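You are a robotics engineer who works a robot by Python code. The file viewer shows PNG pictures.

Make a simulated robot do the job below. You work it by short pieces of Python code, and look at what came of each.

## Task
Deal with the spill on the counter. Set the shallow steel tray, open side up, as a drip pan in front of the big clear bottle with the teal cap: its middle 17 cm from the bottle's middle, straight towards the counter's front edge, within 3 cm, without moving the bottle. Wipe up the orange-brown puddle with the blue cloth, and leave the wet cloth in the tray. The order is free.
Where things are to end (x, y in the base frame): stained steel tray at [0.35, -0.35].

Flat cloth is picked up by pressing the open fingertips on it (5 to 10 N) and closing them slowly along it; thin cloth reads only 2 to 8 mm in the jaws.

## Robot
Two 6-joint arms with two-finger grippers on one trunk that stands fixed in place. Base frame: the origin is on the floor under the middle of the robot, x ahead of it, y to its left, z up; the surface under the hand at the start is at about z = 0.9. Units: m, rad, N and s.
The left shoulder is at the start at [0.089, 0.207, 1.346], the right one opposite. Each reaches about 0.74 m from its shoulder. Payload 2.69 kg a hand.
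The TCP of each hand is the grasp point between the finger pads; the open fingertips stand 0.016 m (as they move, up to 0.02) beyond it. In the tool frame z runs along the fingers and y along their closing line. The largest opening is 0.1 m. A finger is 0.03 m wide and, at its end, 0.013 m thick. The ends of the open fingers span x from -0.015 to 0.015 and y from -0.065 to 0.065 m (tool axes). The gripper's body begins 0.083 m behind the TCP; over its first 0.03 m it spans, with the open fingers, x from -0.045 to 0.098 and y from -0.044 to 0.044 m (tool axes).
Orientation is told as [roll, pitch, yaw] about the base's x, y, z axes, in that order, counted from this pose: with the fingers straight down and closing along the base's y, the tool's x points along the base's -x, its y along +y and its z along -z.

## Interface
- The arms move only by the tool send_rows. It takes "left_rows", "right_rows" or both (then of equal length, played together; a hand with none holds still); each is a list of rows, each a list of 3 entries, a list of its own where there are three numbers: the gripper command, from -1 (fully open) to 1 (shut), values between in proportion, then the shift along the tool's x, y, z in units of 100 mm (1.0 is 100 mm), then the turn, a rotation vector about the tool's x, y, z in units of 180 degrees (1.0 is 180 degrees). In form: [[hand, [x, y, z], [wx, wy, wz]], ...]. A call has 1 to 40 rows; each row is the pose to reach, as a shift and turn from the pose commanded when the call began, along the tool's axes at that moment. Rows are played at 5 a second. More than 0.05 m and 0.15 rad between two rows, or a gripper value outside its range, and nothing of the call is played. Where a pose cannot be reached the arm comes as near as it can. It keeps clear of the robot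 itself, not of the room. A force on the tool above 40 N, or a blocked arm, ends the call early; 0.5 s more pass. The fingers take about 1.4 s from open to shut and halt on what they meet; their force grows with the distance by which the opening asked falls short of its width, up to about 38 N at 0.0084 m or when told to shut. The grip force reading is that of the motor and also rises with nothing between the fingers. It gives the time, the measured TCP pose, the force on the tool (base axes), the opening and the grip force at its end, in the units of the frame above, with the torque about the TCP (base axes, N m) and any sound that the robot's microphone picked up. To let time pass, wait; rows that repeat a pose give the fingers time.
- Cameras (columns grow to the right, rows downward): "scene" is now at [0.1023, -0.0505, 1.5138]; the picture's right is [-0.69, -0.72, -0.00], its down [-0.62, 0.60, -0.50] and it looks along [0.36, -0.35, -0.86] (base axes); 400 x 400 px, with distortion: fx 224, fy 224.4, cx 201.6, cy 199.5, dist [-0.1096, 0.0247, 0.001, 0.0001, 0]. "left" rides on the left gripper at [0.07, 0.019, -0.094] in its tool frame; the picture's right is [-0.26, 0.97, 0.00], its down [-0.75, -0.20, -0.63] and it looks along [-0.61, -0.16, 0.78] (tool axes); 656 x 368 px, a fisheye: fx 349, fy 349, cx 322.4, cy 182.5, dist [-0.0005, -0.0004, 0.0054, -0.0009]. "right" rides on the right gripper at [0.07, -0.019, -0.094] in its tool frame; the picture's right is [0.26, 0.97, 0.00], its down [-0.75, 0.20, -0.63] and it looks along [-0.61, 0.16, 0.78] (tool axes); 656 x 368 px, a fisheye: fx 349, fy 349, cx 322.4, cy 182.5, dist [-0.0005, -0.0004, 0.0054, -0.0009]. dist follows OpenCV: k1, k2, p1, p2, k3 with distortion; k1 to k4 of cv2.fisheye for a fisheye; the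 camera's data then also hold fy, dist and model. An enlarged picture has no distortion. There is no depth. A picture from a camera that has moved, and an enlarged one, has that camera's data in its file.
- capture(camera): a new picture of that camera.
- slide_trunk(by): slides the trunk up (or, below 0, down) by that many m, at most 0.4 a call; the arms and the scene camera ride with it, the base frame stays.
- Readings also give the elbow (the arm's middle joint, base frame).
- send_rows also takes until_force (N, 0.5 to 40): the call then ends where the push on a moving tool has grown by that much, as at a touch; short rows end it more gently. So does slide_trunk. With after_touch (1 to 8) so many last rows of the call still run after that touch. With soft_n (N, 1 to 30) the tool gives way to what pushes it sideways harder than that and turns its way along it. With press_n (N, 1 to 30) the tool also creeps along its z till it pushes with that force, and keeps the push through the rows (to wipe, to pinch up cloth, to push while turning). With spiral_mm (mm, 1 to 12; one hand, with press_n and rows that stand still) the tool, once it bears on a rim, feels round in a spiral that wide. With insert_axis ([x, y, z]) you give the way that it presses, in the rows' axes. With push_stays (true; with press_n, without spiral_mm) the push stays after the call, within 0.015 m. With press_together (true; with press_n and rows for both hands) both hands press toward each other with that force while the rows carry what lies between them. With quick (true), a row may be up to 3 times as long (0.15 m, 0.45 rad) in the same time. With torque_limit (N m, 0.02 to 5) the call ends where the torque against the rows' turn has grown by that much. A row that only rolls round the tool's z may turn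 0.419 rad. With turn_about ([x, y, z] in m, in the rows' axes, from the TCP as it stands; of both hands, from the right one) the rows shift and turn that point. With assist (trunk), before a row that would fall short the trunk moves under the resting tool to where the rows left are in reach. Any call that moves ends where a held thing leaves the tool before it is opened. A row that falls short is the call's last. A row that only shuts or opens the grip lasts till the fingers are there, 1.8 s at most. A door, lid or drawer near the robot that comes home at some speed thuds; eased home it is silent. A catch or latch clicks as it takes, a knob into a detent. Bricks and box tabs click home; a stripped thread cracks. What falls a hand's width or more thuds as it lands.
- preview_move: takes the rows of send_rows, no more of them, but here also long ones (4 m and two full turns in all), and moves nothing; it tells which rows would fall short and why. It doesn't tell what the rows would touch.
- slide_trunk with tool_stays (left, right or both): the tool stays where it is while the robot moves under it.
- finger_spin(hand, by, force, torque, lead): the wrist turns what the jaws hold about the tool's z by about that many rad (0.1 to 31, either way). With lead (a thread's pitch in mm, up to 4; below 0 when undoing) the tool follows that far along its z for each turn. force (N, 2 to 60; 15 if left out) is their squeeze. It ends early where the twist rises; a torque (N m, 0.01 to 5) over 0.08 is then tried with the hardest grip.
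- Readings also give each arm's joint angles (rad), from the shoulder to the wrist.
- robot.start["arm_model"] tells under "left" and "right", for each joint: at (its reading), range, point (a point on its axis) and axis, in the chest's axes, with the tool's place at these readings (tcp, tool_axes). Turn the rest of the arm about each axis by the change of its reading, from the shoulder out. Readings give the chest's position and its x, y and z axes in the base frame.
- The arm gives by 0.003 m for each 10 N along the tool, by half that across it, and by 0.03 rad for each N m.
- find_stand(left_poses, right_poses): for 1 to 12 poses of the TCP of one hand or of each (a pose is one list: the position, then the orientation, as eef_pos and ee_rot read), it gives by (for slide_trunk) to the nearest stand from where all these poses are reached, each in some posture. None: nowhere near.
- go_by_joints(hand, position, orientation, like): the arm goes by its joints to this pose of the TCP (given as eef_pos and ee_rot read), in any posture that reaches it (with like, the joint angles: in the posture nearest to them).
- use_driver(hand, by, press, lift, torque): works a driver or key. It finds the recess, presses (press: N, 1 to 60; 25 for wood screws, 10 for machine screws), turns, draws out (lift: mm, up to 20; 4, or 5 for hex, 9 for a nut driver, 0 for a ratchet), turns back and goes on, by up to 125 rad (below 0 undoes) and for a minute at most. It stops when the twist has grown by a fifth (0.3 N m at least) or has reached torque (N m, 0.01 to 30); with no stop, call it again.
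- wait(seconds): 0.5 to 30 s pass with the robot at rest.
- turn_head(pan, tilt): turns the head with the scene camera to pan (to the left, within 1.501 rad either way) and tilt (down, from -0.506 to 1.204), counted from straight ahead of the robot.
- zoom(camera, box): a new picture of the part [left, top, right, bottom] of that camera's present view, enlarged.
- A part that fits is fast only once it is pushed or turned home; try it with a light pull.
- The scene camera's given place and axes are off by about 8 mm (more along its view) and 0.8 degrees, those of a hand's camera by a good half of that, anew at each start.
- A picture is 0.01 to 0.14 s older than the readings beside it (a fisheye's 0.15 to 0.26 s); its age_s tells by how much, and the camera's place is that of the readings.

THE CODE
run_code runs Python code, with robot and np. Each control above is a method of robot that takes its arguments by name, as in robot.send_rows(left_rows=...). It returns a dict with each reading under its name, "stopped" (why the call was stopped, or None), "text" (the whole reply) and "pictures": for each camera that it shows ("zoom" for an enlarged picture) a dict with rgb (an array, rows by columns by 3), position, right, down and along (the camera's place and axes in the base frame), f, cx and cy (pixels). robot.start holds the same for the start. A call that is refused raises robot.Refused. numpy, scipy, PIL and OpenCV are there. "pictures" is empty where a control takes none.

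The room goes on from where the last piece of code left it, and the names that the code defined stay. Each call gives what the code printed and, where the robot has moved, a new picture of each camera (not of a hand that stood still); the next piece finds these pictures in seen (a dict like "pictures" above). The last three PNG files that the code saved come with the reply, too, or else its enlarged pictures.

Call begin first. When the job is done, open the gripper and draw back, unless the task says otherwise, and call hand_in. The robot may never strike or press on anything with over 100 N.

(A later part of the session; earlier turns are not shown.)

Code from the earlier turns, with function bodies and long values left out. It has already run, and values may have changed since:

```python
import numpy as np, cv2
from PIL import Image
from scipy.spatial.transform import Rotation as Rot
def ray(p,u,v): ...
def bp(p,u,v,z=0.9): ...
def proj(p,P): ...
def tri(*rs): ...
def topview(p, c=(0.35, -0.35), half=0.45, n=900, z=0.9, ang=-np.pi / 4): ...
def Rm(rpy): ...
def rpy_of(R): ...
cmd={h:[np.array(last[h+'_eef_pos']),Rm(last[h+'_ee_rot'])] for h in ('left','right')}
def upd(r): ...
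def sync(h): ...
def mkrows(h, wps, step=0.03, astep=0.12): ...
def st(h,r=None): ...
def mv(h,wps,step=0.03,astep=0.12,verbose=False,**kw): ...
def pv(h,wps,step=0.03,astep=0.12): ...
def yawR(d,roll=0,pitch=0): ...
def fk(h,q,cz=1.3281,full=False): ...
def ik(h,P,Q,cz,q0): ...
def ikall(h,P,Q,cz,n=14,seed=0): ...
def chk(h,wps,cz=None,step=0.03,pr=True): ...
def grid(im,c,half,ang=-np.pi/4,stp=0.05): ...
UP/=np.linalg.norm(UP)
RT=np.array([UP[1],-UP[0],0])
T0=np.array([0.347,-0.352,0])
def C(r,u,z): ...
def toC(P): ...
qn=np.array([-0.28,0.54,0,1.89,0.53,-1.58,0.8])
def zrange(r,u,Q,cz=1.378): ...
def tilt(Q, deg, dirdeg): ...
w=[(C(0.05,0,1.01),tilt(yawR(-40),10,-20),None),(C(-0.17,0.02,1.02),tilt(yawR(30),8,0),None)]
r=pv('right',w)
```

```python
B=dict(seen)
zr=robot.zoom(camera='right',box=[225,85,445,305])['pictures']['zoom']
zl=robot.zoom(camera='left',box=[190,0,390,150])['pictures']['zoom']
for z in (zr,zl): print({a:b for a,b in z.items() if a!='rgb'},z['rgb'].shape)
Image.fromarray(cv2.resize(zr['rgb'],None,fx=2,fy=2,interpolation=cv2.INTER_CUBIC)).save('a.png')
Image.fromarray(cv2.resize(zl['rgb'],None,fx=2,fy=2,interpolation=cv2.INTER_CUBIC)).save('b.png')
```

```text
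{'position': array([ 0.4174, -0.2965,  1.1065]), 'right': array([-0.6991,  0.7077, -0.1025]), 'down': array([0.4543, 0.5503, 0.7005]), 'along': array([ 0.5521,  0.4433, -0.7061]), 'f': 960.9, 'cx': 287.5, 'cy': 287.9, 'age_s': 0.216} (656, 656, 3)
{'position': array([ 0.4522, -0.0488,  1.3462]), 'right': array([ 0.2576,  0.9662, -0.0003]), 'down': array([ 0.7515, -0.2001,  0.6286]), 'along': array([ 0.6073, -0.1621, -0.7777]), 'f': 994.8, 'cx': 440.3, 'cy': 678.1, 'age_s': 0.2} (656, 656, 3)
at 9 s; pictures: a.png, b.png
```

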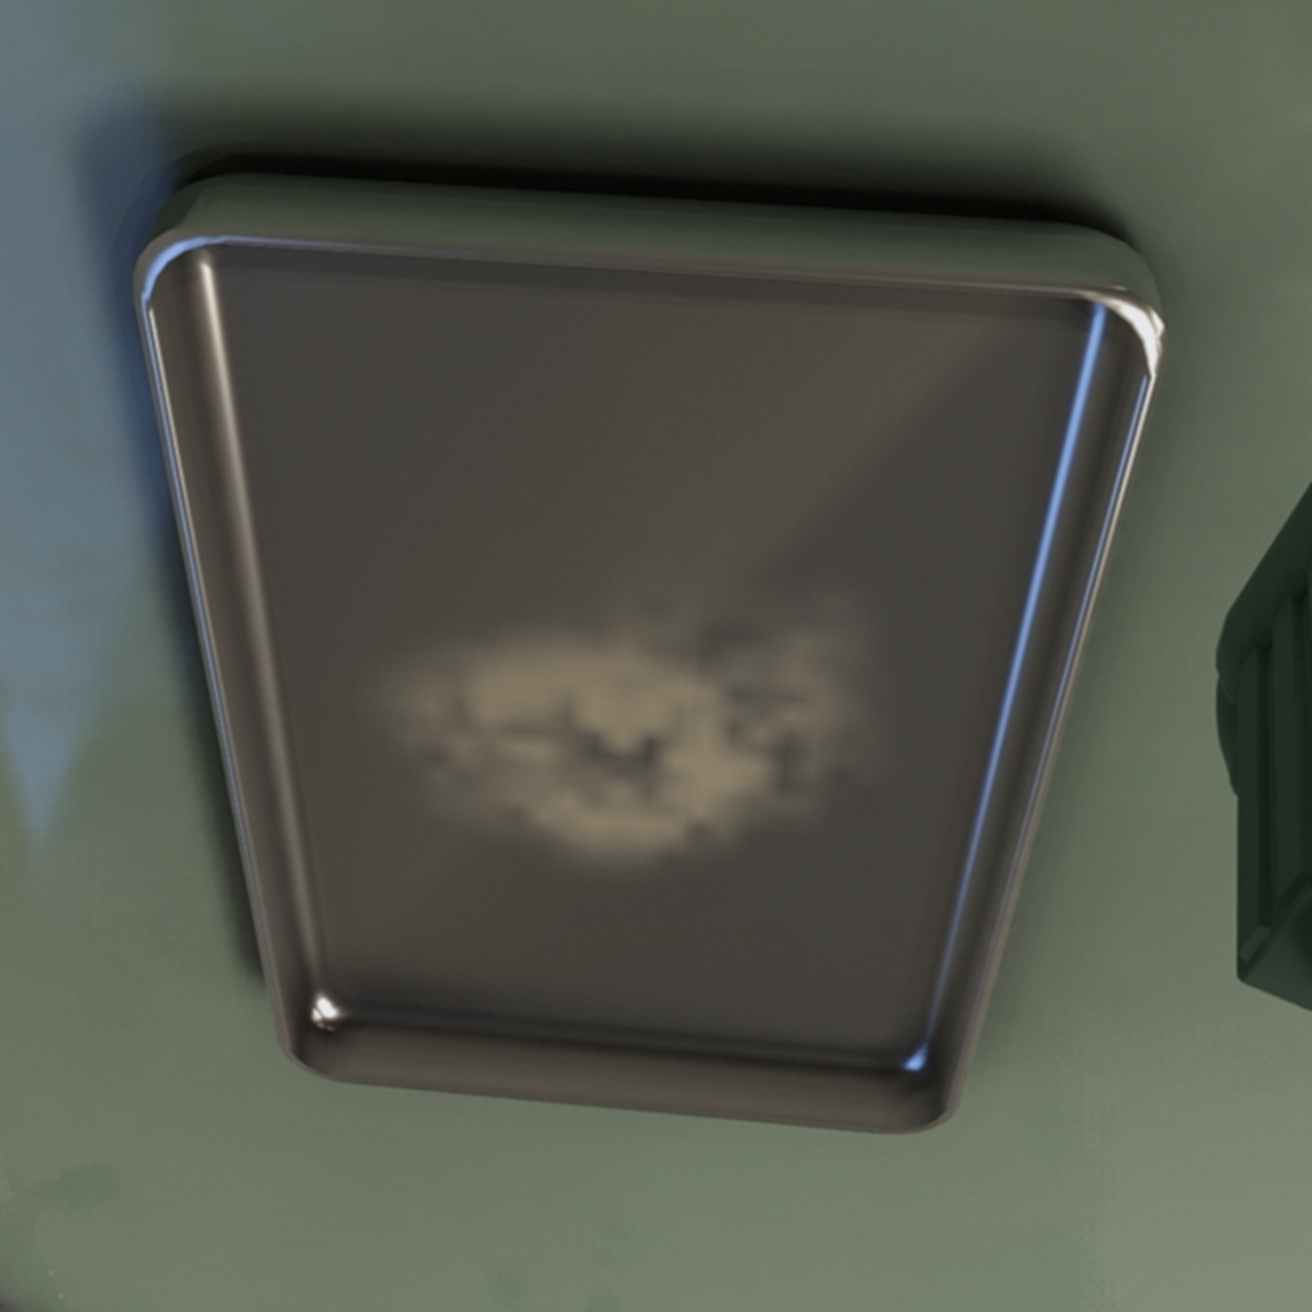

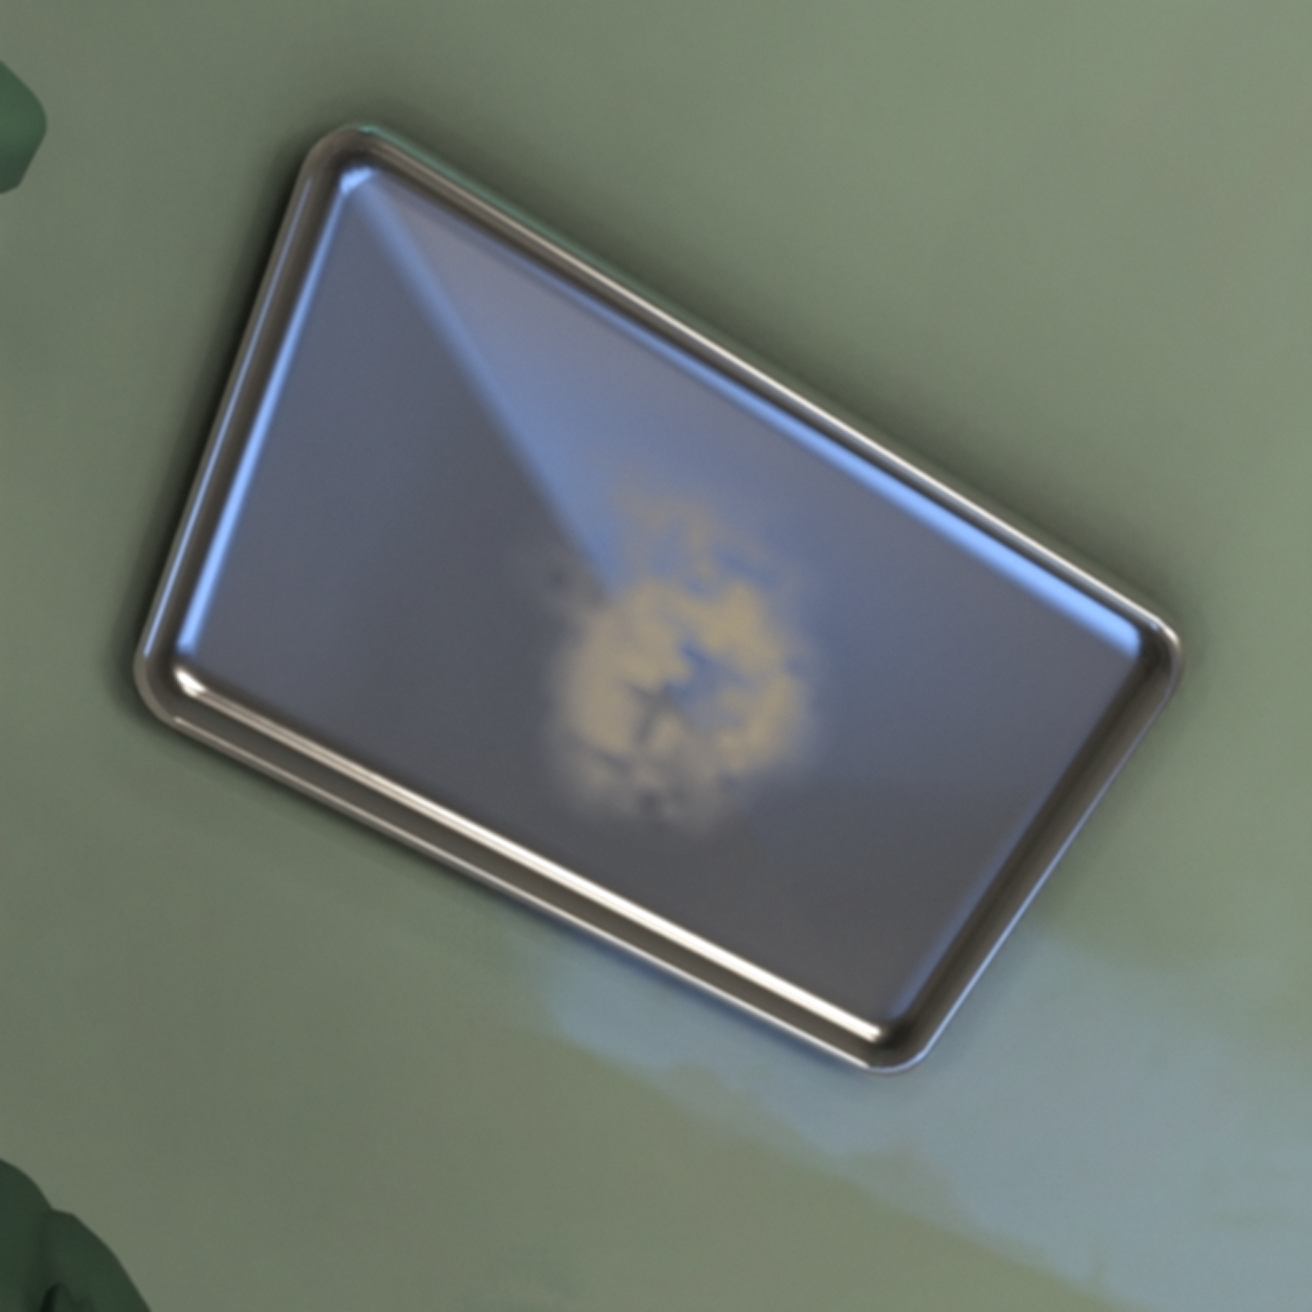

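```python
def inter(a,b,c,d):
    h=lambda p:np.array([p[0],p[1],1.])
    x=np.cross(np.cross(h(a),h(b)),np.cross(h(c),h(d))); return x[:2]/x[2]/2
# rim lines: near(right short), back, far(left short), front
Rl=dict(near=((230,240),(1090,292)),back=((145,320),(280,1030)),far=((340,1080),(890,1133)),front=((1152,380),(960,1090)))
Ll=dict(near=((303,175),(142,655)),back=((170,722),(865,1068)),far=((930,1050),(1175,680)),front=((385,138),(1160,622)))
cs=[]
for a,b in [('near','back'),('near','front'),('far','front'),('far','back')]:
    ur=inter(*Rl[a],*Rl[b]); ul=inter(*Ll[a],*Ll[b])
    P,e=tri(ray(zr,*ur),ray(zl,*ul)); cs.append(P)
    print(a,b,P,np.round(e,4),toC(P),'| R only',toC(bp(zr,*ur,0.917)),'L only',toC(bp(zl,*ul,0.917)))
cs=np.array(cs); print(cs.mean(0),[np.linalg.norm(cs[i]-cs[i-1]) for i in range(4)])
print('bottom near',toC(bp(zr,650/2,195/2,0.9)),toC(bp(zr,650/2,195/2,0.903)))
```

```text
near back [ 0.5682 -0.2527  0.9132] [0.0009 0.0009] [-0.2274  0.084 ] | R only [-0.2251  0.0835] L only [-0.2279  0.0809]
near front [ 0.477  -0.1617  0.9133] [0.0021 0.0021] [-0.2261 -0.0448] | R only [-0.2246 -0.0421] L only [-0.2256 -0.0475]
far front [ 0.6182 -0.0223  0.9139] [0.0022 0.0022] [-0.4244 -0.0456] | R only [-0.4208 -0.0429] L only [-0.4226 -0.0483]
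far back [ 0.7107 -0.1123  0.9118] [0.0022 0.0022] [-0.4275  0.0834] | R only [-0.4204  0.0837] L only [-0.4253  0.0783]
[ 0.5935 -0.1373  0.9131] [np.float64(0.20006859925452883), np.float64(0.12880074047518433), np.float64(0.19837859130380506), np.float64(0.12901695544673)]
bottom near [-0.2263  0.0208] [-0.2243  0.0207]
at 9 s; pictures: none, as the robot has not moved
```

```python
YC=np.degrees(np.arctan2(UP[1],UP[0])); print(YC)
QC=yawR(YC)
w=[(C(-0.20,0.02,0.99),QC,-0.2),(C(-0.226,0.02,0.955),QC,0.3)]
print(chk('right',w,pr=False)); r=pv('right',w)
if 'every row' in r['text']: mv('right',w)
```

```text
-45.567266409857936
5.488250784235494e-11
every row is in reach
right t 12.3 pos [0.5212, -0.204, 0.9553] rot [-0.004, -0.005, -0.799] F [-0.6, 0.4, 0.2] T [-0.01, -0.01, 0.0] w 0.0348 gf 0.0 
   q [0.677, 0.009, 0.0, 1.002, 0.065, -1.646, 0.983] elb [0.274, -0.1932, 1.1718] chest z 1.379 stop None
at 12 s; pictures: scene, right
```

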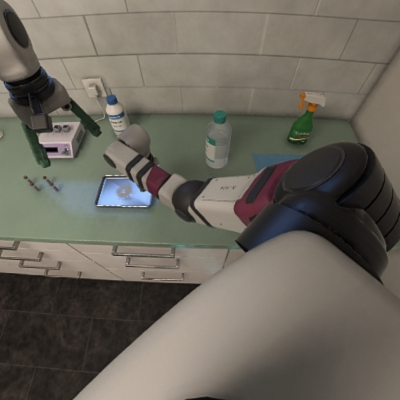

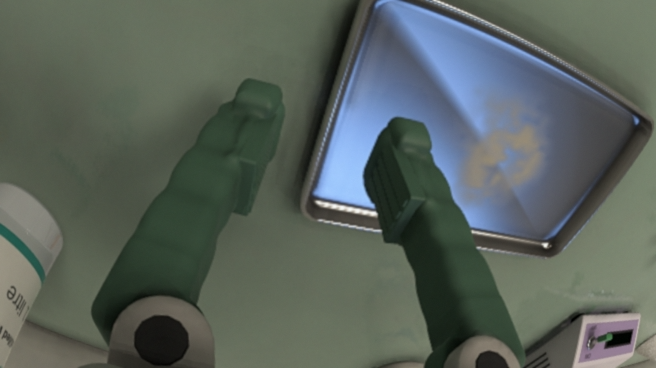

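```python
p=seen['right']
print([toC(bp(p,u,v,0.915)) for u,v in [(360,10),(335,90),(305,195)]])
r=mv('right',[(C(-0.226,0.02,0.912),QC,0.3)],step=0.004,until_force=3)
```

```text
[array([-0.2285, -0.0337]), array([-0.2287,  0.0018]), array([-0.2298,  0.0617])]
right t 14.8 pos [0.5205, -0.2065, 0.9233] rot [0.0, -0.005, -0.797] F [0.9, 0.9, 0.4] T [0.02, 0.01, -0.02] w 0.0348 gf 0.0 
   q [0.698, 0.01, 0.0, 0.833, 0.072, -1.491, 0.976] elb [0.2786, -0.1917, 1.1728] chest z 1.379 stop stopped in row 10 (right hand): the force on the tool changed by as much as was asked; the commanded pose now lies on the row's line, as far along as the tool got
time_s: 14.8
left_eef_pos: [0.5219, -0.0668, 1.2513]
left_ee_rot: [0.0, 0.0, 0.001]
left_ft_force: [-0.8, 0.1, 0.4]
left_ft_torque: [0.0, -0.02, 0.0]
left_grip_width: 0.1002
left_finger_force: 0.1
left_joint angles: [1.559, -0.105, 0.0, 0.56, -2.845, 1.983, -2.599]
left_elbow: [0.3532, 0.09, 1.3863]
right_eef_pos: [0.5205, -0.2065, 0.9233]
right_ee_rot: [0.0, -0.005, -0.797]
right_ft_force: [0.9, 0.9, 0.4]
right_ft_torque: [0.02, 0.01, -0.02]
right_grip_width: 0.0348
right_finger_force: 0.0
right_joint angles: [0.698, 0.01, 0.0, 0.833, 0.072, -1.491, 0.976]
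right_elbow: [0.2786, -0.1917, 1.1728]
right joints allow a turn about the tool's z of: [1.92, -3.84]
trunk travel left (down, up): [-0.937, 0.003]
chest position: [0.0005, -0.0016, 1.379]
chest axes: [[1.0, 0.0, -0.0003], [0.0, 1.0, 0.0001], [0.0003, -0.0001, 1.0]]
head pan, tilt: [-0.768, 1.042]
stopped in row 10 (right hand): the force on the tool changed by as much as was asked; the commanded pose now lies on the row's line, as far along as the tool got
at 15 s; pictures: scene, right
```

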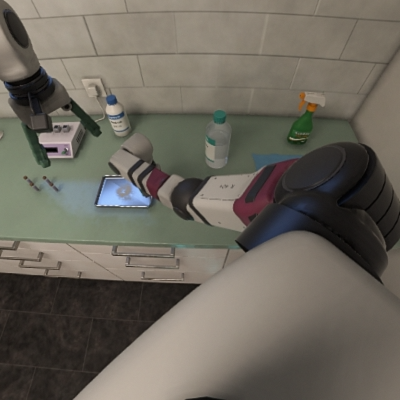

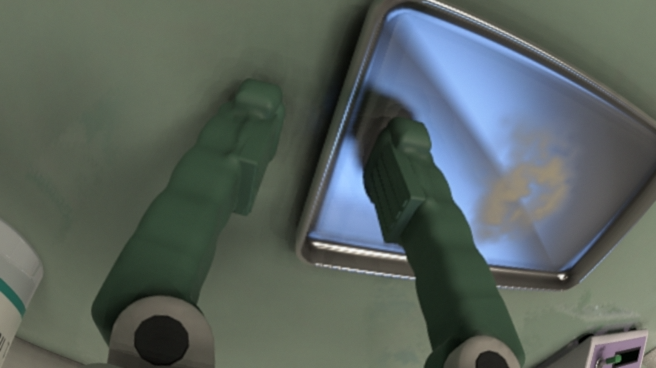

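```python
r=mv('right',[(C(-0.227,0.02,0.9238),QC,0.3,1),(None,None,1.0,8),(None,None,1.0,2)])
```

```text
right t 18.9 pos [0.5239, -0.2064, 0.9241] rot [-0.001, 0.007, -0.795] F [-0.3, 0.4, 0.5] T [0.0, -0.03, 0.01] w 0.0029 gf 34.5 
   q [0.721, 0.019, 0.0, 0.794, 0.091, -1.484, 0.97] elb [0.2858, -0.1888, 1.1792] chest z 1.379 stop None
at 19 s; pictures: scene, right
```

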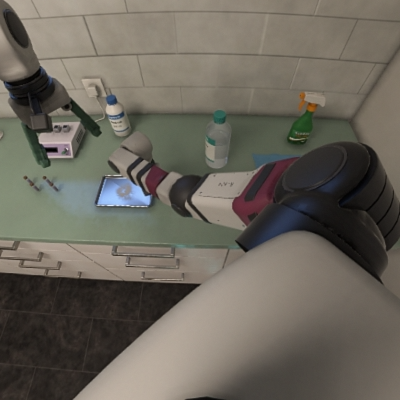

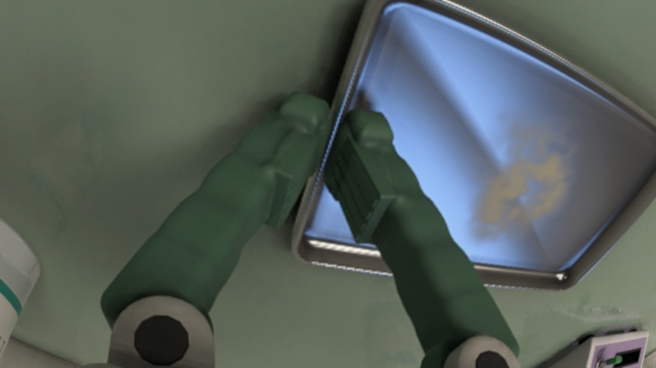

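```python
w=[(C(-0.222,0.02,0.938),QC,1.0,4)]
r=mv('right',w)
```

```text
right t 20.1 pos [0.5201, -0.2123, 0.9392] rot [-0.003, 0.007, -0.796] F [0.5, -0.2, -1.7] T [-0.04, 0.01, 0.05] w 0.0029 gf 34.9 
   q [0.693, 0.024, 0.0, 0.906, 0.089, -1.569, 0.97] elb [0.278, -0.1924, 1.1711] chest z 1.379 stop None
at 20 s; pictures: scene, right
```

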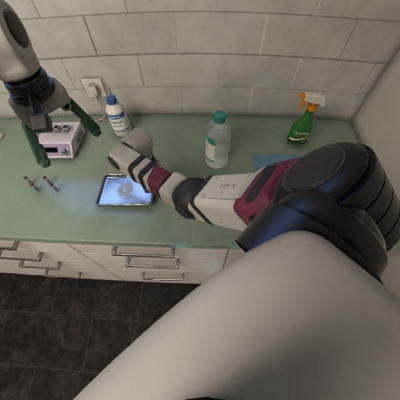

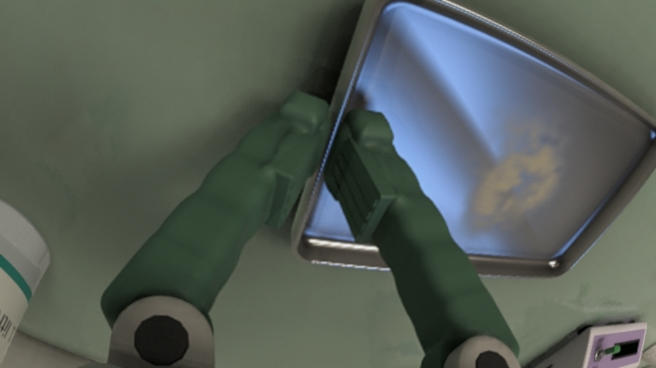

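```python
w=[(C(-0.21,0.02,0.927),QC,1.0,3),(C(-0.075,0.005,0.927),QC,1.0,14),(C(-0.075,0.005,0.9238),QC,1.0,2)]
r=pv('right',w)
if 'every row' in r['text']: r=mv('right',w)
```

```text
every row is in reach
right t 24.3 pos [0.4044, -0.3051, 0.9255] rot [-0.001, 0.007, -0.797] F [-0.2, 0.1, -0.4] T [0.05, 0.04, -0.05] w 0.0029 gf 34.8 
   q [0.229, 0.18, 0.0, 1.552, 0.192, -1.773, 0.862] elb [0.1664, -0.2595, 1.1093] chest z 1.379 stop None
at 24 s; pictures: scene, right
```

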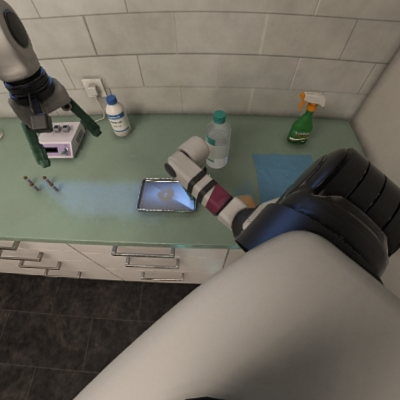

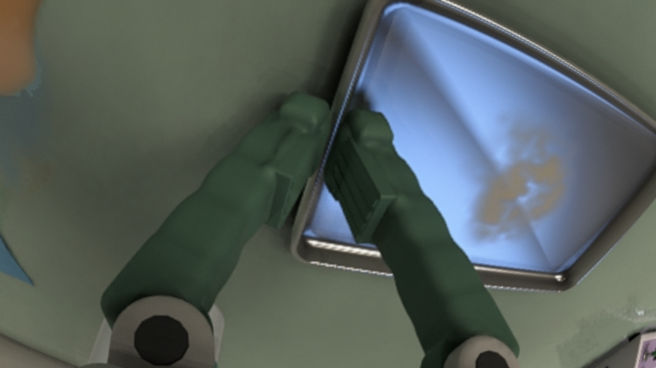

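```python
r=mv('right',[(None,None,0.45,4),(None,None,0.45,1),(C(-0.075,0.005,0.965),QC,0.45,3)])
QU=yawR(YC+90)
w=[(C(0.05,0.0,0.975),yawR(YC+20),0.0),(C(0.20,0.05,0.985),yawR(YC+70),-1.0),(C(0.262,0.087,0.97),QU,-1.0)]
print(chk('right',w,pr=False)); r=pv('right',w)
if 'every row' in r['text']: mv('right',w)
```

```text
right t 27.2 pos [0.4051, -0.3048, 0.9653] rot [-0.001, 0.007, -0.797] F [-0.2, -0.2, -0.5] T [0.0, 0.01, 0.02] w 0.0268 gf 0.1 
   q [0.246, 0.211, 0.0, 1.7, 0.234, -1.937, 0.904] elb [0.1707, -0.2682, 1.115] chest z 1.379 stop None
4.24380110291424e-07
every row is in reach
right t 30.9 pos [0.2222, -0.6007, 0.9704] rot [0.006, -0.005, 0.776] F [-0.3, 0.4, -0.2] T [-0.02, 0.0, 0.03] w 0.0996 gf 0.1 
   q [-0.342, 1.166, 0.0, 1.468, 1.225, -1.208, -0.986] elb [0.0292, -0.4731, 1.2655] chest z 1.379 stop None
at 31 s; pictures: scene, right
```

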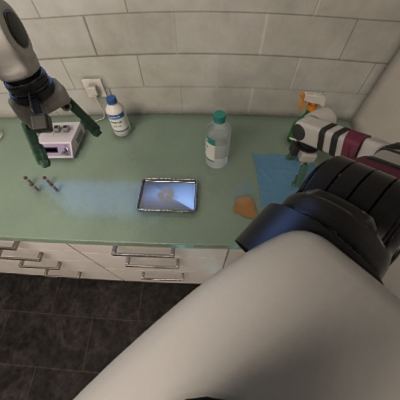

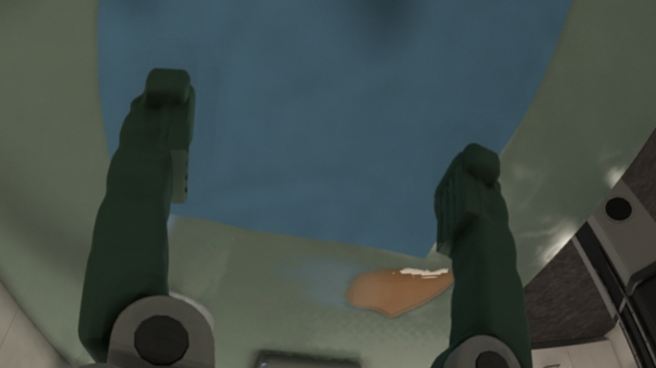

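```python
p=seen['right']
print([toC(bp(p,u,v,0.9)) for u,v in [(98,40),(105,130),(200,220),(428,256),(540,80),(570,5)]])
r=mv('right',[(C(0.262,0.087,0.932),QU,-1.0)],step=0.015)
r=mv('right',[(C(0.262,0.087,0.908),QU,-1.0)],step=0.003,until_force=4)
```

```text
[array([0.2678, 0.2134]), array([0.2097, 0.2125]), array([0.1488, 0.1465]), array([ 0.1526, -0.0261]), array([ 0.307 , -0.0267]), array([ 0.3539, -0.0224])]
right t 32.1 pos [0.2207, -0.5995, 0.9322] rot [0.006, -0.004, 0.776] F [0.2, -0.2, -0.1] T [0.01, 0.0, 0.0] w 0.0996 gf 0.1 
   q [-0.248, 1.03, 0.0, 1.321, 1.114, -1.218, -1.08] elb [0.0412, -0.462, 1.2314] chest z 1.379 stop None
right t 34.1 pos [0.2229, -0.598, 0.9178] rot [0.003, -0.003, 0.776] F [-0.3, 0.6, 0.8] T [-0.02, -0.07, 0.03] w 0.0996 gf 0.3 
   q [-0.215, 0.984, 0.0, 1.265, 1.072, -1.208, -1.114] elb [0.0456, -0.4497, 1.2179] chest z 1.379 stop stopped in row 8 (right hand): the force on the tool changed by as much as was asked; the commanded pose now lies on the row's line, as far along as the tool got
time_s: 34.1
left_eef_pos: [0.5222, -0.0671, 1.2519]
left_ee_rot: [0.0, 0.0, 0.001]
left_ft_force: [-0.2, -0.5, -0.2]
left_ft_torque: [0.0, -0.02, -0.02]
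left_grip_width: 0.1002
left_finger_force: 0.0
left_joint angles: [1.559, -0.105, 0.0, 0.56, -2.845, 1.983, -2.599]
left_elbow: [0.3532, 0.09, 1.3863]
right_eef_pos: [0.2229, -0.598, 0.9178]
right_ee_rot: [0.003, -0.003, 0.776]
right_ft_force: [-0.3, 0.6, 0.8]
right_ft_torque: [-0.02, -0.07, 0.03]
right_grip_width: 0.0996
right_finger_force: 0.3
right_joint angles: [-0.215, 0.984, 0.0, 1.265, 1.072, -1.208, -1.114]
right_elbow: [0.0456, -0.4497, 1.2179]
right joints allow a turn about the tool's z of: [4.014, -1.745]
trunk travel left (down, up): [-0.937, 0.003]
chest position: [-0.0004, -0.0005, 1.379]
chest axes: [[1.0, 0.0, 0.0], [0.0, 1.0, 0.0004], [0.0, -0.0004, 1.0]]
head pan, tilt: [-0.768, 1.042]
stopped in row 8 (right hand): the force on the tool changed by as much as was asked; the commanded pose now lies on the row's line, as far along as the tool got
at 34 s; pictures: scene, right
```

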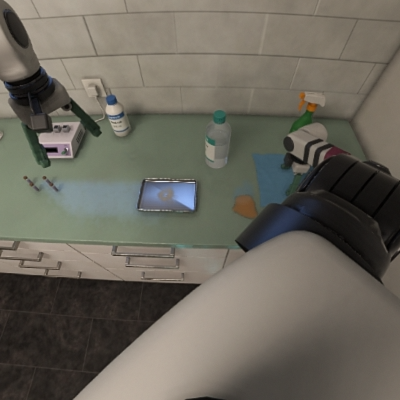

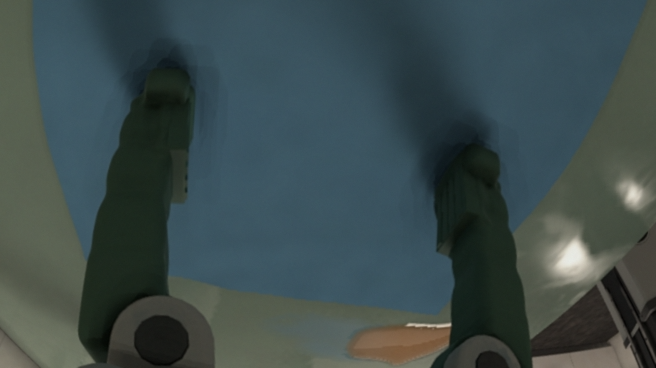

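```python
r=mv('right',[(None,None,-1.0,5),(None,None,1.0,22),(None,None,1.0,3)],press_n=7,verbose=True)
```

```text
right t 109.9 pos [0.2217, -0.5993, 0.9185] rot [-0.003, 0.003, 0.778] F [-0.5, 1.4, 6.5] T [0.0, -0.02, 0.01] w 0.0037 gf 14.1 
   q [-0.208, 0.979, 0.0, 1.26, 1.061, -1.21, -1.117] elb [0.046, -0.4494, 1.22] chest z 1.3789 stop None
time_s: 109.9
left_eef_pos: [0.5218, -0.0644, 1.2515]
left_ee_rot: [-0.001, 0.0, 0.003]
left_ft_force: [-0.2, 0.5, 0.0]
left_mean force: [-0.03, 0.0, -0.03]
left_ft_torque: [-0.02, 0.01, 0.0]
left_grip_width: 0.1002
left_finger_force: 0.0
left_joint angles: [1.559, -0.105, 0.0, 0.562, -2.845, 1.983, -2.599]
left_elbow: [0.3532, 0.09, 1.3863]
right_eef_pos: [0.2217, -0.5993, 0.9185]
right_ee_rot: [-0.003, 0.003, 0.778]
right_ft_force: [-0.5, 1.4, 6.5]
right_mean force: [-0.16, 0.34, 6.94]
right_ft_torque: [0.0, -0.02, 0.01]
right_grip_width: 0.0037
right_finger_force: 14.1
right_joint angles: [-0.208, 0.979, 0.0, 1.26, 1.061, -1.21, -1.117]
right_elbow: [0.046, -0.4494, 1.22]
right joints allow a turn about the tool's z of: [4.014, -1.745]
trunk travel left (down, up): [-0.937, 0.003]
chest position: [-0.0007, 0.0011, 1.3789]
chest axes: [[1.0, 0.0, 0.0004], [0.0, 1.0, -0.001], [-0.0004, 0.001, 1.0]]
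head pan, tilt: [-0.768, 1.042]
at 110 s; pictures: scene, right
```

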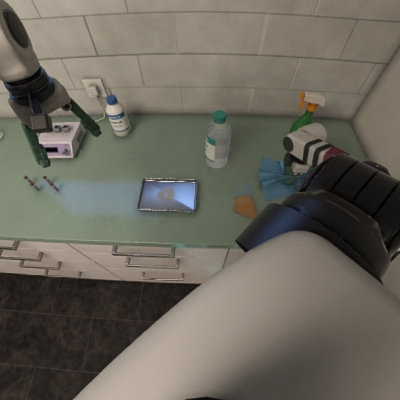

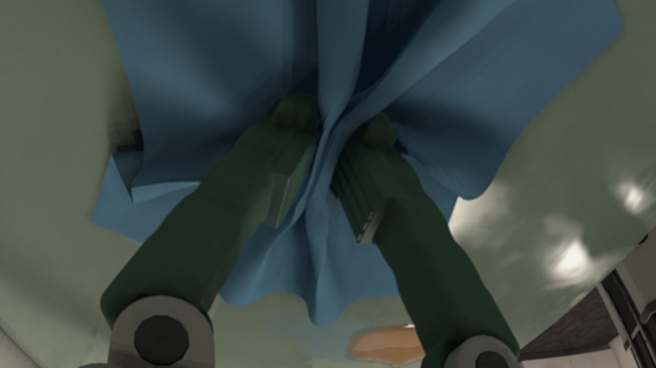

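```python
r=mv('right',[(C(0.262,0.087,0.925),QU,1.0,2),(None,None,1.0,3),(C(0.255,0.08,0.96),QU,1.0,4)])
```

```text
right t 112.1 pos [0.2242, -0.5862, 0.9547] rot [0.009, 0.0, 0.778] F [0.2, -0.1, 0.1] T [0.02, -0.02, 0.0] w 0.003 gf 11.3 
   q [-0.333, 1.107, 0.0, 1.494, 1.152, -1.227, -0.956] elb [0.0256, -0.4689, 1.2537] chest z 1.379 stop None
at 112 s; pictures: scene, right
```

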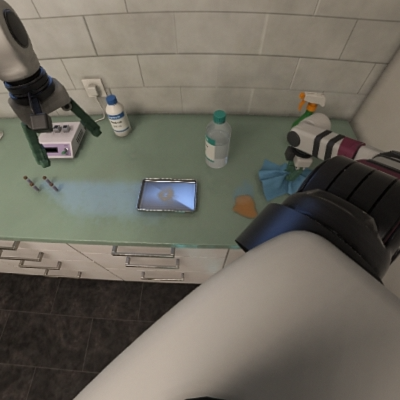

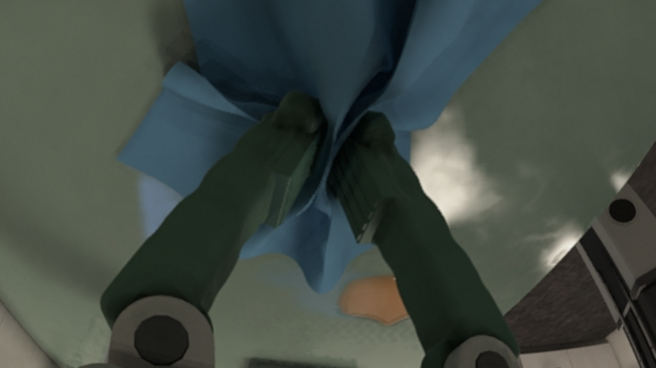

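```python
sync('right')
w=[(C(0.24,0.04,0.975),QU,1.0,4),(C(0.19,-0.03,0.97),QU,1.0,6)]
r=pv('right',w)
if 'every row' in r['text']: r=mv('right',w)
```

```text
every row is in reach
right t 114.7 pos [0.1888, -0.4649, 0.9733] rot [-0.003, -0.004, 0.769] F [0.2, -0.4, 0.4] T [-0.05, -0.02, 0.0] w 0.003 gf 10.7 
   q [-0.644, 1.065, 0.0, 2.117, 0.895, -1.25, -0.469] elb [-0.0433, -0.4536, 1.2683] chest z 1.379 stop None
at 115 s; pictures: scene, right
```

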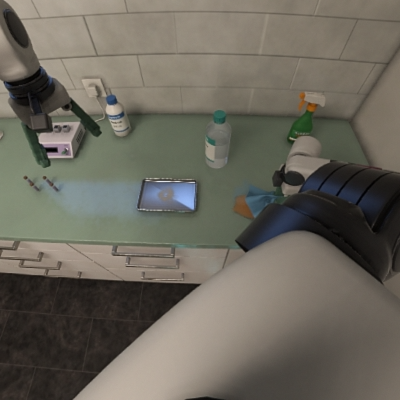

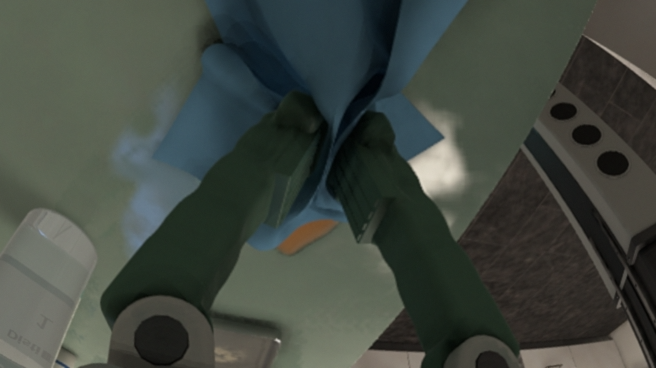

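```python
w=[(C(0.115,-0.032,0.965),QU,1.0,5),(C(0.11,-0.032,0.94),QU,1.0,3)]
r=mv('right',w)
r=mv('right',[(C(0.11,-0.032,0.914),QU,1.0)],step=0.003,until_force=4)
```

```text
right t 116.9 pos [0.2456, -0.4085, 0.9429] rot [-0.002, -0.006, 0.768] F [0.0, -0.3, -0.2] T [0.02, -0.02, 0.01] w 0.003 gf 11.5 
   q [-0.34, 0.628, 0.0, 2.059, 0.611, -1.637, -0.586] elb [-0.0027, -0.3785, 1.1534] chest z 1.379 stop None
right t 119.2 pos [0.245, -0.4071, 0.9201] rot [-0.003, -0.007, 0.769] F [-0.9, 0.1, 2.3] T [-0.01, 0.02, 0.02] w 0.003 gf 11.4 
   q [-0.326, 0.565, 0.0, 1.972, 0.553, -1.593, -0.653] elb [0.0008, -0.3647, 1.1421] chest z 1.379 stop stopped in row 9 (right hand): the force on the tool changed by as much as was asked; the commanded pose now lies on the row's line, as far along as the tool got
time_s: 119.2
left_eef_pos: [0.5222, -0.0673, 1.2505]
left_ee_rot: [0.0, 0.0, 0.001]
left_ft_force: [-0.6, -0.4, -0.9]
left_ft_torque: [0.02, 0.0, 0.01]
left_grip_width: 0.1002
left_finger_force: 0.1
left_joint angles: [1.559, -0.105, 0.0, 0.56, -2.845, 1.983, -2.599]
left_elbow: [0.3532, 0.09, 1.3863]
right_eef_pos: [0.245, -0.4071, 0.9201]
right_ee_rot: [-0.003, -0.007, 0.769]
right_ft_force: [-0.9, 0.1, 2.3]
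right_ft_torque: [-0.01, 0.02, 0.02]
right_grip_width: 0.003
right_finger_force: 11.4
right_joint angles: [-0.326, 0.565, 0.0, 1.972, 0.553, -1.593, -0.653]
right_elbow: [0.0008, -0.3647, 1.1421]
right joints allow a turn about the tool's z of: [3.665, -2.269]
trunk travel left (down, up): [-0.937, 0.003]
chest position: [0.0001, -0.0005, 1.379]
chest axes: [[1.0, 0.0, -0.0002], [0.0, 1.0, 0.0001], [0.0002, -0.0001, 1.0]]
head pan, tilt: [-0.768, 1.042]
stopped in row 9 (right hand): the force on the tool changed by as much as was asked; the commanded pose now lies on the row's line, as far along as the tool got
at 119 s; pictures: scene, right
```

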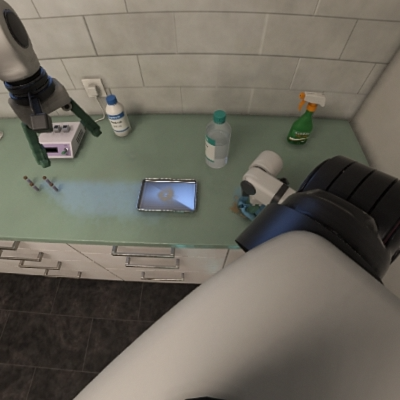

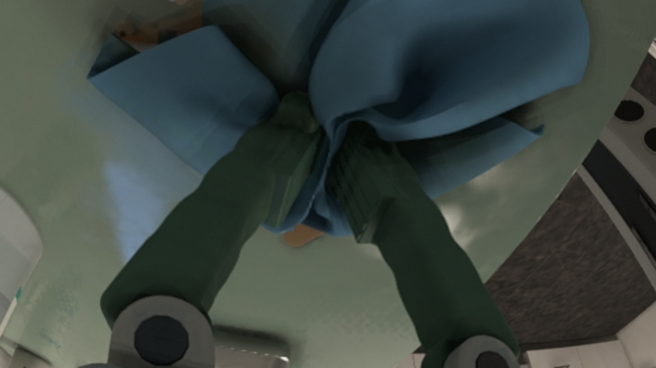

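```python
z0=cmd['right'][0][2]
w=[(None,QU,1.0,2)]
for i in range(1,37):
    a=i*2*np.pi/14; rad=min(0.04,0.008+0.032*i/24)
    w.append((C(0.10+rad*np.cos(a),-0.032+rad*np.sin(a),z0),QU,1.0,1))
r=pv('right',w)
if 'every row' in r['text']: r=mv('right',w,press_n=5)
print(r['text'][-300:])
```

```text
every row is in reach
right t 127.3 pos [0.2677, -0.3621, 0.9191] rot [-0.006, 0.006, 0.779] F [2.5, -1.3, 5.0] T [0.0, 0.01, -0.02] w 0.003 gf 11.1 
   q [-0.232, 0.354, 0.0, 1.981, 0.351, -1.731, -0.707] elb [0.0261, -0.3108, 1.1117] chest z 1.3797 stop None
lbow: [0.0261, -0.3108, 1.1117]
right joints allow a turn about the tool's z of: [3.665, -2.269]
trunk travel left (down, up): [-0.937, 0.003]
chest position: [0.0008, 0.0003, 1.3797]
chest axes: [[1.0, 0.0007, 0.0004], [-0.0007, 1.0, -0.0005], [-0.0004, 0.0005, 1.0]]
head pan, tilt: [-0.768, 1.042]
at 127 s; pictures: scene, right
```

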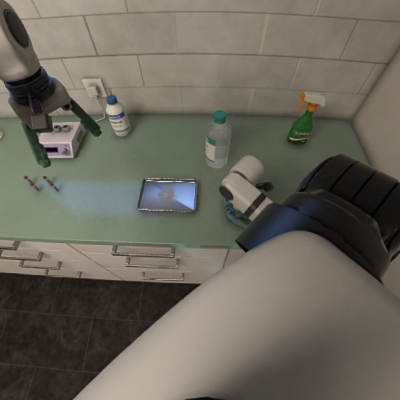

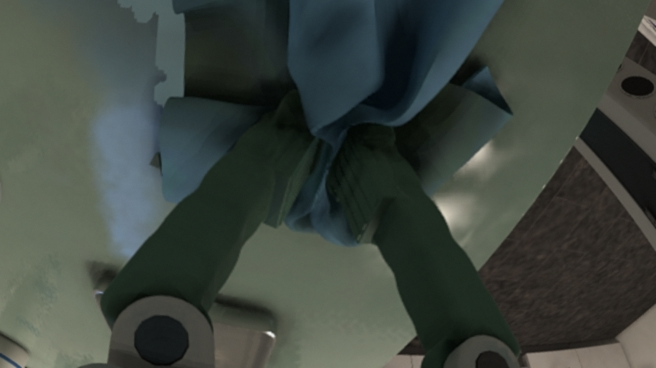

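```python
w=[(C(0.07,-0.045,0.95),QU,1.0,3),(C(0.12,-0.01,1.02),QU,1.0,5),(C(0.25,0.04,1.02),QU,1.0,7)]
r=pv('right',w)
if 'every row' in r['text']: r=mv('right',w)
zs=robot.zoom(camera='scene',box=[205,165,285,245])['pictures']['zoom']
```

```text
every row is in reach
right t 131.1 pos [0.1935, -0.5567, 1.0171] rot [0.01, -0.005, 0.779] F [-0.9, 0.5, 0.3] T [0.02, 0.02, 0.0] w 0.003 gf 11.3 
   q [-0.752, 1.515, 0.0, 1.866, 1.379, -0.883, -0.672] elb [0.0088, -0.4938, 1.3758] chest z 1.3787 stop None
at 131 s; pictures: scene, right, 160_zoom.png
```

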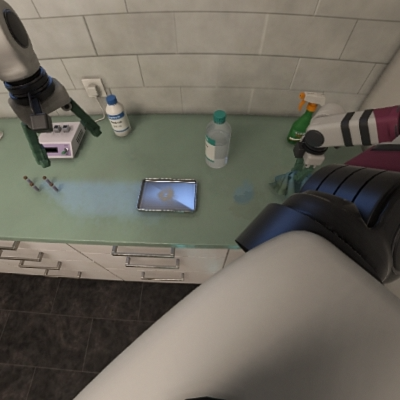

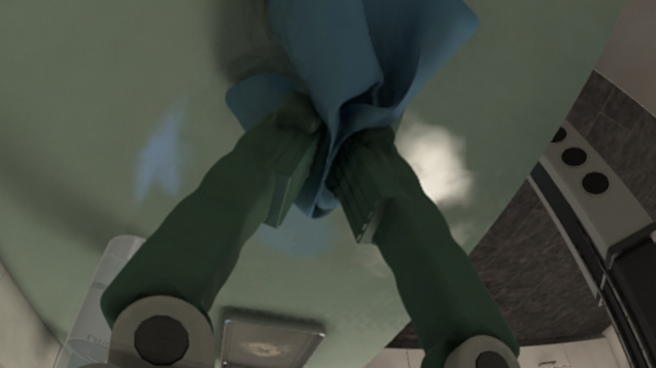

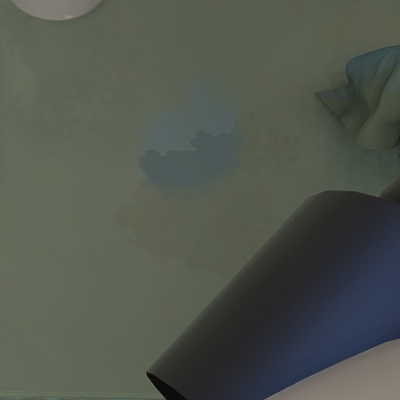

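```python
def gridC(im,c,half,stp=0.05):
    im=im.copy(); n=im.shape[0]; c0=toC(c)
    for r_ in np.arange(-0.5,0.5,stp):
        for u_ in np.arange(-0.3,0.4,stp):
            x=int(round(n/2+(r_-c0[0])*n/2/half)); y=int(round(n/2-(u_-c0[1])*n/2/half))
            if 0<=x<n and 0<=y<n:
                cv2.circle(im,(x,y),2,(255,255,0),-1); cv2.putText(im,f'{r_:.2f},{u_:.2f}',(x+3,y-3),0,0.33,(255,255,255),1)
    return im
def tv(p,r_,u_,half=0.15,n=800,z=0.9,gain=None):
    c=C(r_,u_,0)[:2]; im=topview(p,c,half,n,z,np.radians(YC))
    if gain:
        m=np.median(im[n//3:2*n//3,n//3:2*n//3].reshape(-1,3),0)
        im=np.clip((im.astype(float)-m)*gain+128,0,255).astype(np.uint8)
    return gridC(im,c,half)
Image.fromarray(tv(zs,0.1,-0.02,gain=7)).save('a.png')
```

```text
at 131 s; pictures: a.png
```

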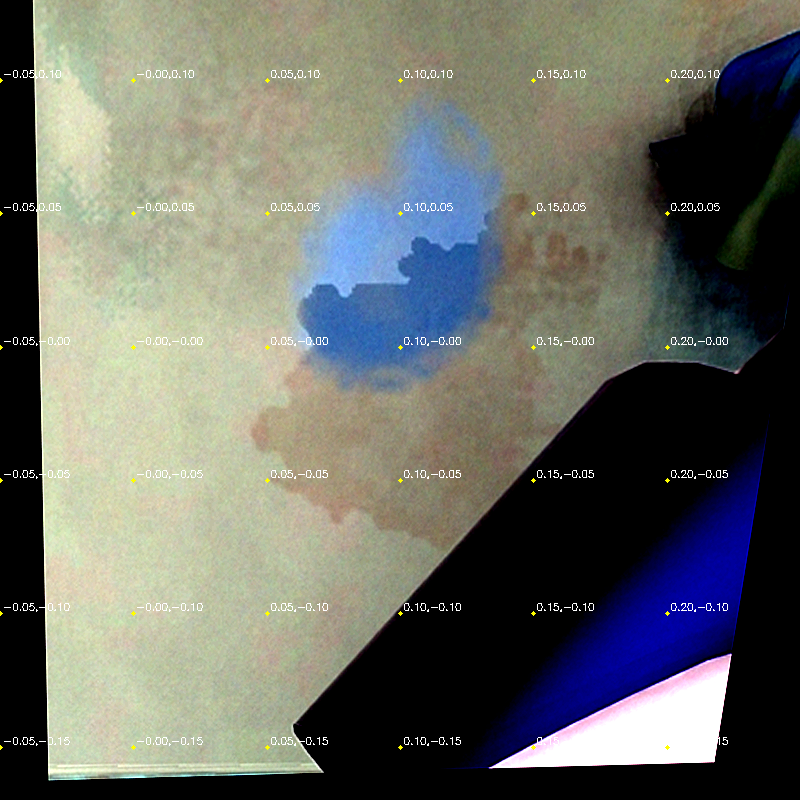

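```python
w=[(C(0.17,0.04,1.01),QU,1.0,4),(C(0.165,0.04,0.935),QU,1.0,6)]
r=mv('right',w)
r=mv('right',[(C(0.165,0.04,0.914),QU,1.0)],step=0.003,until_force=4) if True else None
```

```text
right t 137.3 pos [0.2547, -0.496, 0.9327] rot [0.01, -0.003, 0.779] F [-0.1, 0.4, 0.3] T [0.01, -0.02, -0.02] w 0.003 gf 12.1 
   q [-0.279, 0.86, 0.0, 1.73, 0.853, -1.41, -0.742] elb [0.0245, -0.425, 1.1946] chest z 1.3792 stop None
right t 139.0 pos [0.2545, -0.4981, 0.9227] rot [0.01, -0.005, 0.779] F [-1.2, 0.3, 1.8] T [0.02, -0.01, -0.02] w 0.003 gf 10.9 
   q [-0.271, 0.834, 0.0, 1.698, 0.834, -1.401, -0.764] elb [0.0251, -0.4248, 1.1871] chest z 1.3791 stop stopped in row 5 (right hand): the force on the tool changed by as much as was asked; the commanded pose now lies on the row's line, as far along as the tool got
time_s: 139.0
left_eef_pos: [0.5218, -0.0676, 1.2523]
left_ee_rot: [0.0, 0.0, 0.001]
left_ft_force: [-0.5, -0.2, 0.5]
left_ft_torque: [-0.02, 0.01, 0.0]
left_grip_width: 0.1002
left_finger_force: 0.1
left_joint angles: [1.559, -0.105, 0.0, 0.56, -2.845, 1.983, -2.599]
left_elbow: [0.3532, 0.09, 1.3863]
right_eef_pos: [0.2545, -0.4981, 0.9227]
right_ee_rot: [0.01, -0.005, 0.779]
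right_ft_force: [-1.2, 0.3, 1.8]
right_ft_torque: [0.02, -0.01, -0.02]
right_grip_width: 0.003
right_finger_force: 10.9
right_joint angles: [-0.271, 0.834, 0.0, 1.698, 0.834, -1.401, -0.764]
right_elbow: [0.0251, -0.4248, 1.1871]
right joints allow a turn about the tool's z of: [3.665, -2.094]
trunk travel left (down, up): [-0.937, 0.003]
chest position: [0.0011, -0.0015, 1.3791]
chest axes: [[1.0, -0.0001, -0.0002], [0.0001, 1.0, 0.0004], [0.0002, -0.0004, 1.0]]
head pan, tilt: [-0.768, 1.042]
stopped in row 5 (right hand): the force on the tool changed by as much as was asked; the commanded pose now lies on the row's line, as far along as the tool got
at 139 s; pictures: scene, right
```

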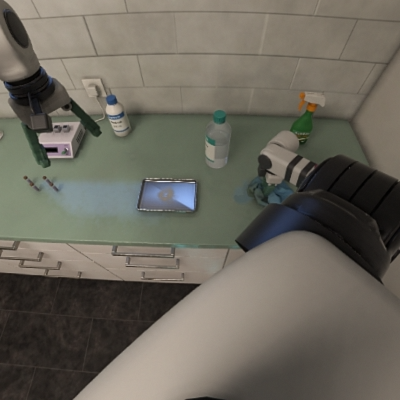

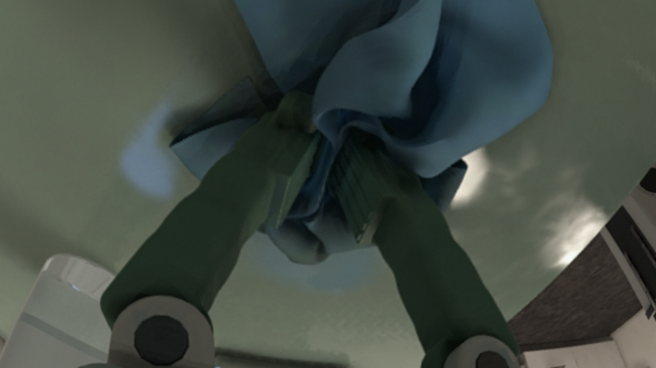

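```python
def stroke(pts,step=0.012,f=5):
    z0=cmd['right'][0][2]
    w=[(C(a,b,z0),QU,1.0) for a,b in pts]
    r=pv('right',w,step=step)
    if 'every row' in r['text']: return mv('right',w,step=step,press_n=f)
r=stroke([(0.11,0.04),(0.07,0.02),(0.17,0.015),(0.17,-0.01),(0.05,-0.01)])
if r and not r['stopped']: r=stroke([(0.045,-0.035),(0.17,-0.035),(0.17,-0.06),(0.06,-0.06)])
if r and not r['stopped']: r=stroke([(0.09,-0.08),(0.16,-0.082),(0.12,-0.03)])
```

```text
every row is in reach
right t 149.4 pos [0.3038, -0.3786, 0.922] rot [-0.003, 0.008, 0.767] F [-1.6, -1.2, 5.0] T [-0.03, 0.05, -0.03] w 0.003 gf 11.3 
   q [-0.108, 0.415, 0.0, 1.854, 0.412, -1.73, -0.688] elb [0.0647, -0.3291, 1.1125] chest z 1.3795 stop None
every row is in reach
right t 155.4 pos [0.2638, -0.3511, 0.9222] rot [-0.001, -0.001, 0.777] F [-1.5, -1.2, 5.6] T [-0.04, 0.02, 0.0] w 0.003 gf 11.7 
   q [-0.243, 0.318, 0.0, 2.014, 0.321, -1.758, -0.709] elb [0.0231, -0.3028, 1.1086] chest z 1.3795 stop None
every row is in reach
right t 159.1 pos [0.2385, -0.4141, 0.922] rot [0.0, -0.003, 0.777] F [-1.9, 0.2, 4.5] T [0.0, 0.04, -0.01] w 0.003 gf 11.2 
   q [-0.344, 0.597, 0.0, 1.969, 0.579, -1.573, -0.658] elb [-0.0035, -0.3742, 1.1492] chest z 1.3795 stop None
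at 159 s; pictures: scene, right
```

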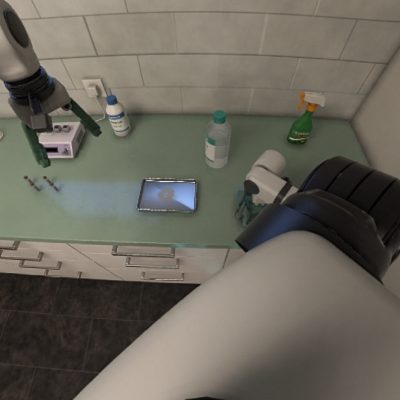

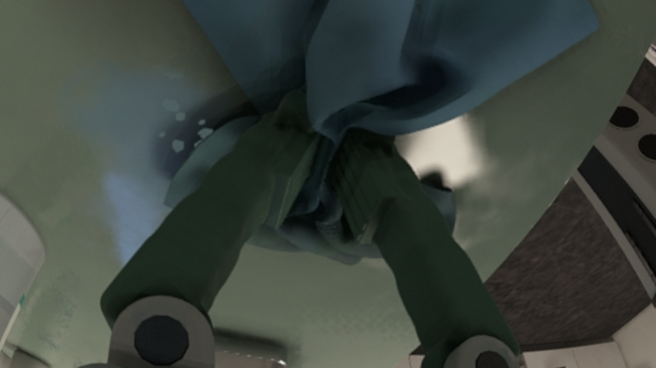

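```python
w=[(C(0.12,-0.03,0.95),QU,1.0,3),(C(0.13,-0.0,1.03),QU,1.0,5),(C(0.25,0.06,1.035),QU,1.0,7)]
r=pv('right',w)
if 'every row' in r['text']: r=mv('right',w)
zs=robot.zoom(camera='scene',box=[205,165,285,245])['pictures']['zoom']
Image.fromarray(tv(zs,0.1,-0.02,gain=7)).save('a.png')
Image.fromarray(zs['rgb']).save('b.png')
```

```text
every row is in reach
right t 163.0 pos [0.2118, -0.57, 1.0311] rot [0.0, -0.003, 0.776] F [-0.4, 0.1, 0.5] T [-0.04, -0.02, -0.04] w 0.003 gf 11.8 
   q [-0.696, 1.559, 0.0, 1.81, 1.459, -0.915, -0.719] elb [0.0214, -0.4951, 1.3811] chest z 1.3789 stop None
at 163 s; pictures: scene, right, a.png, b.png
```

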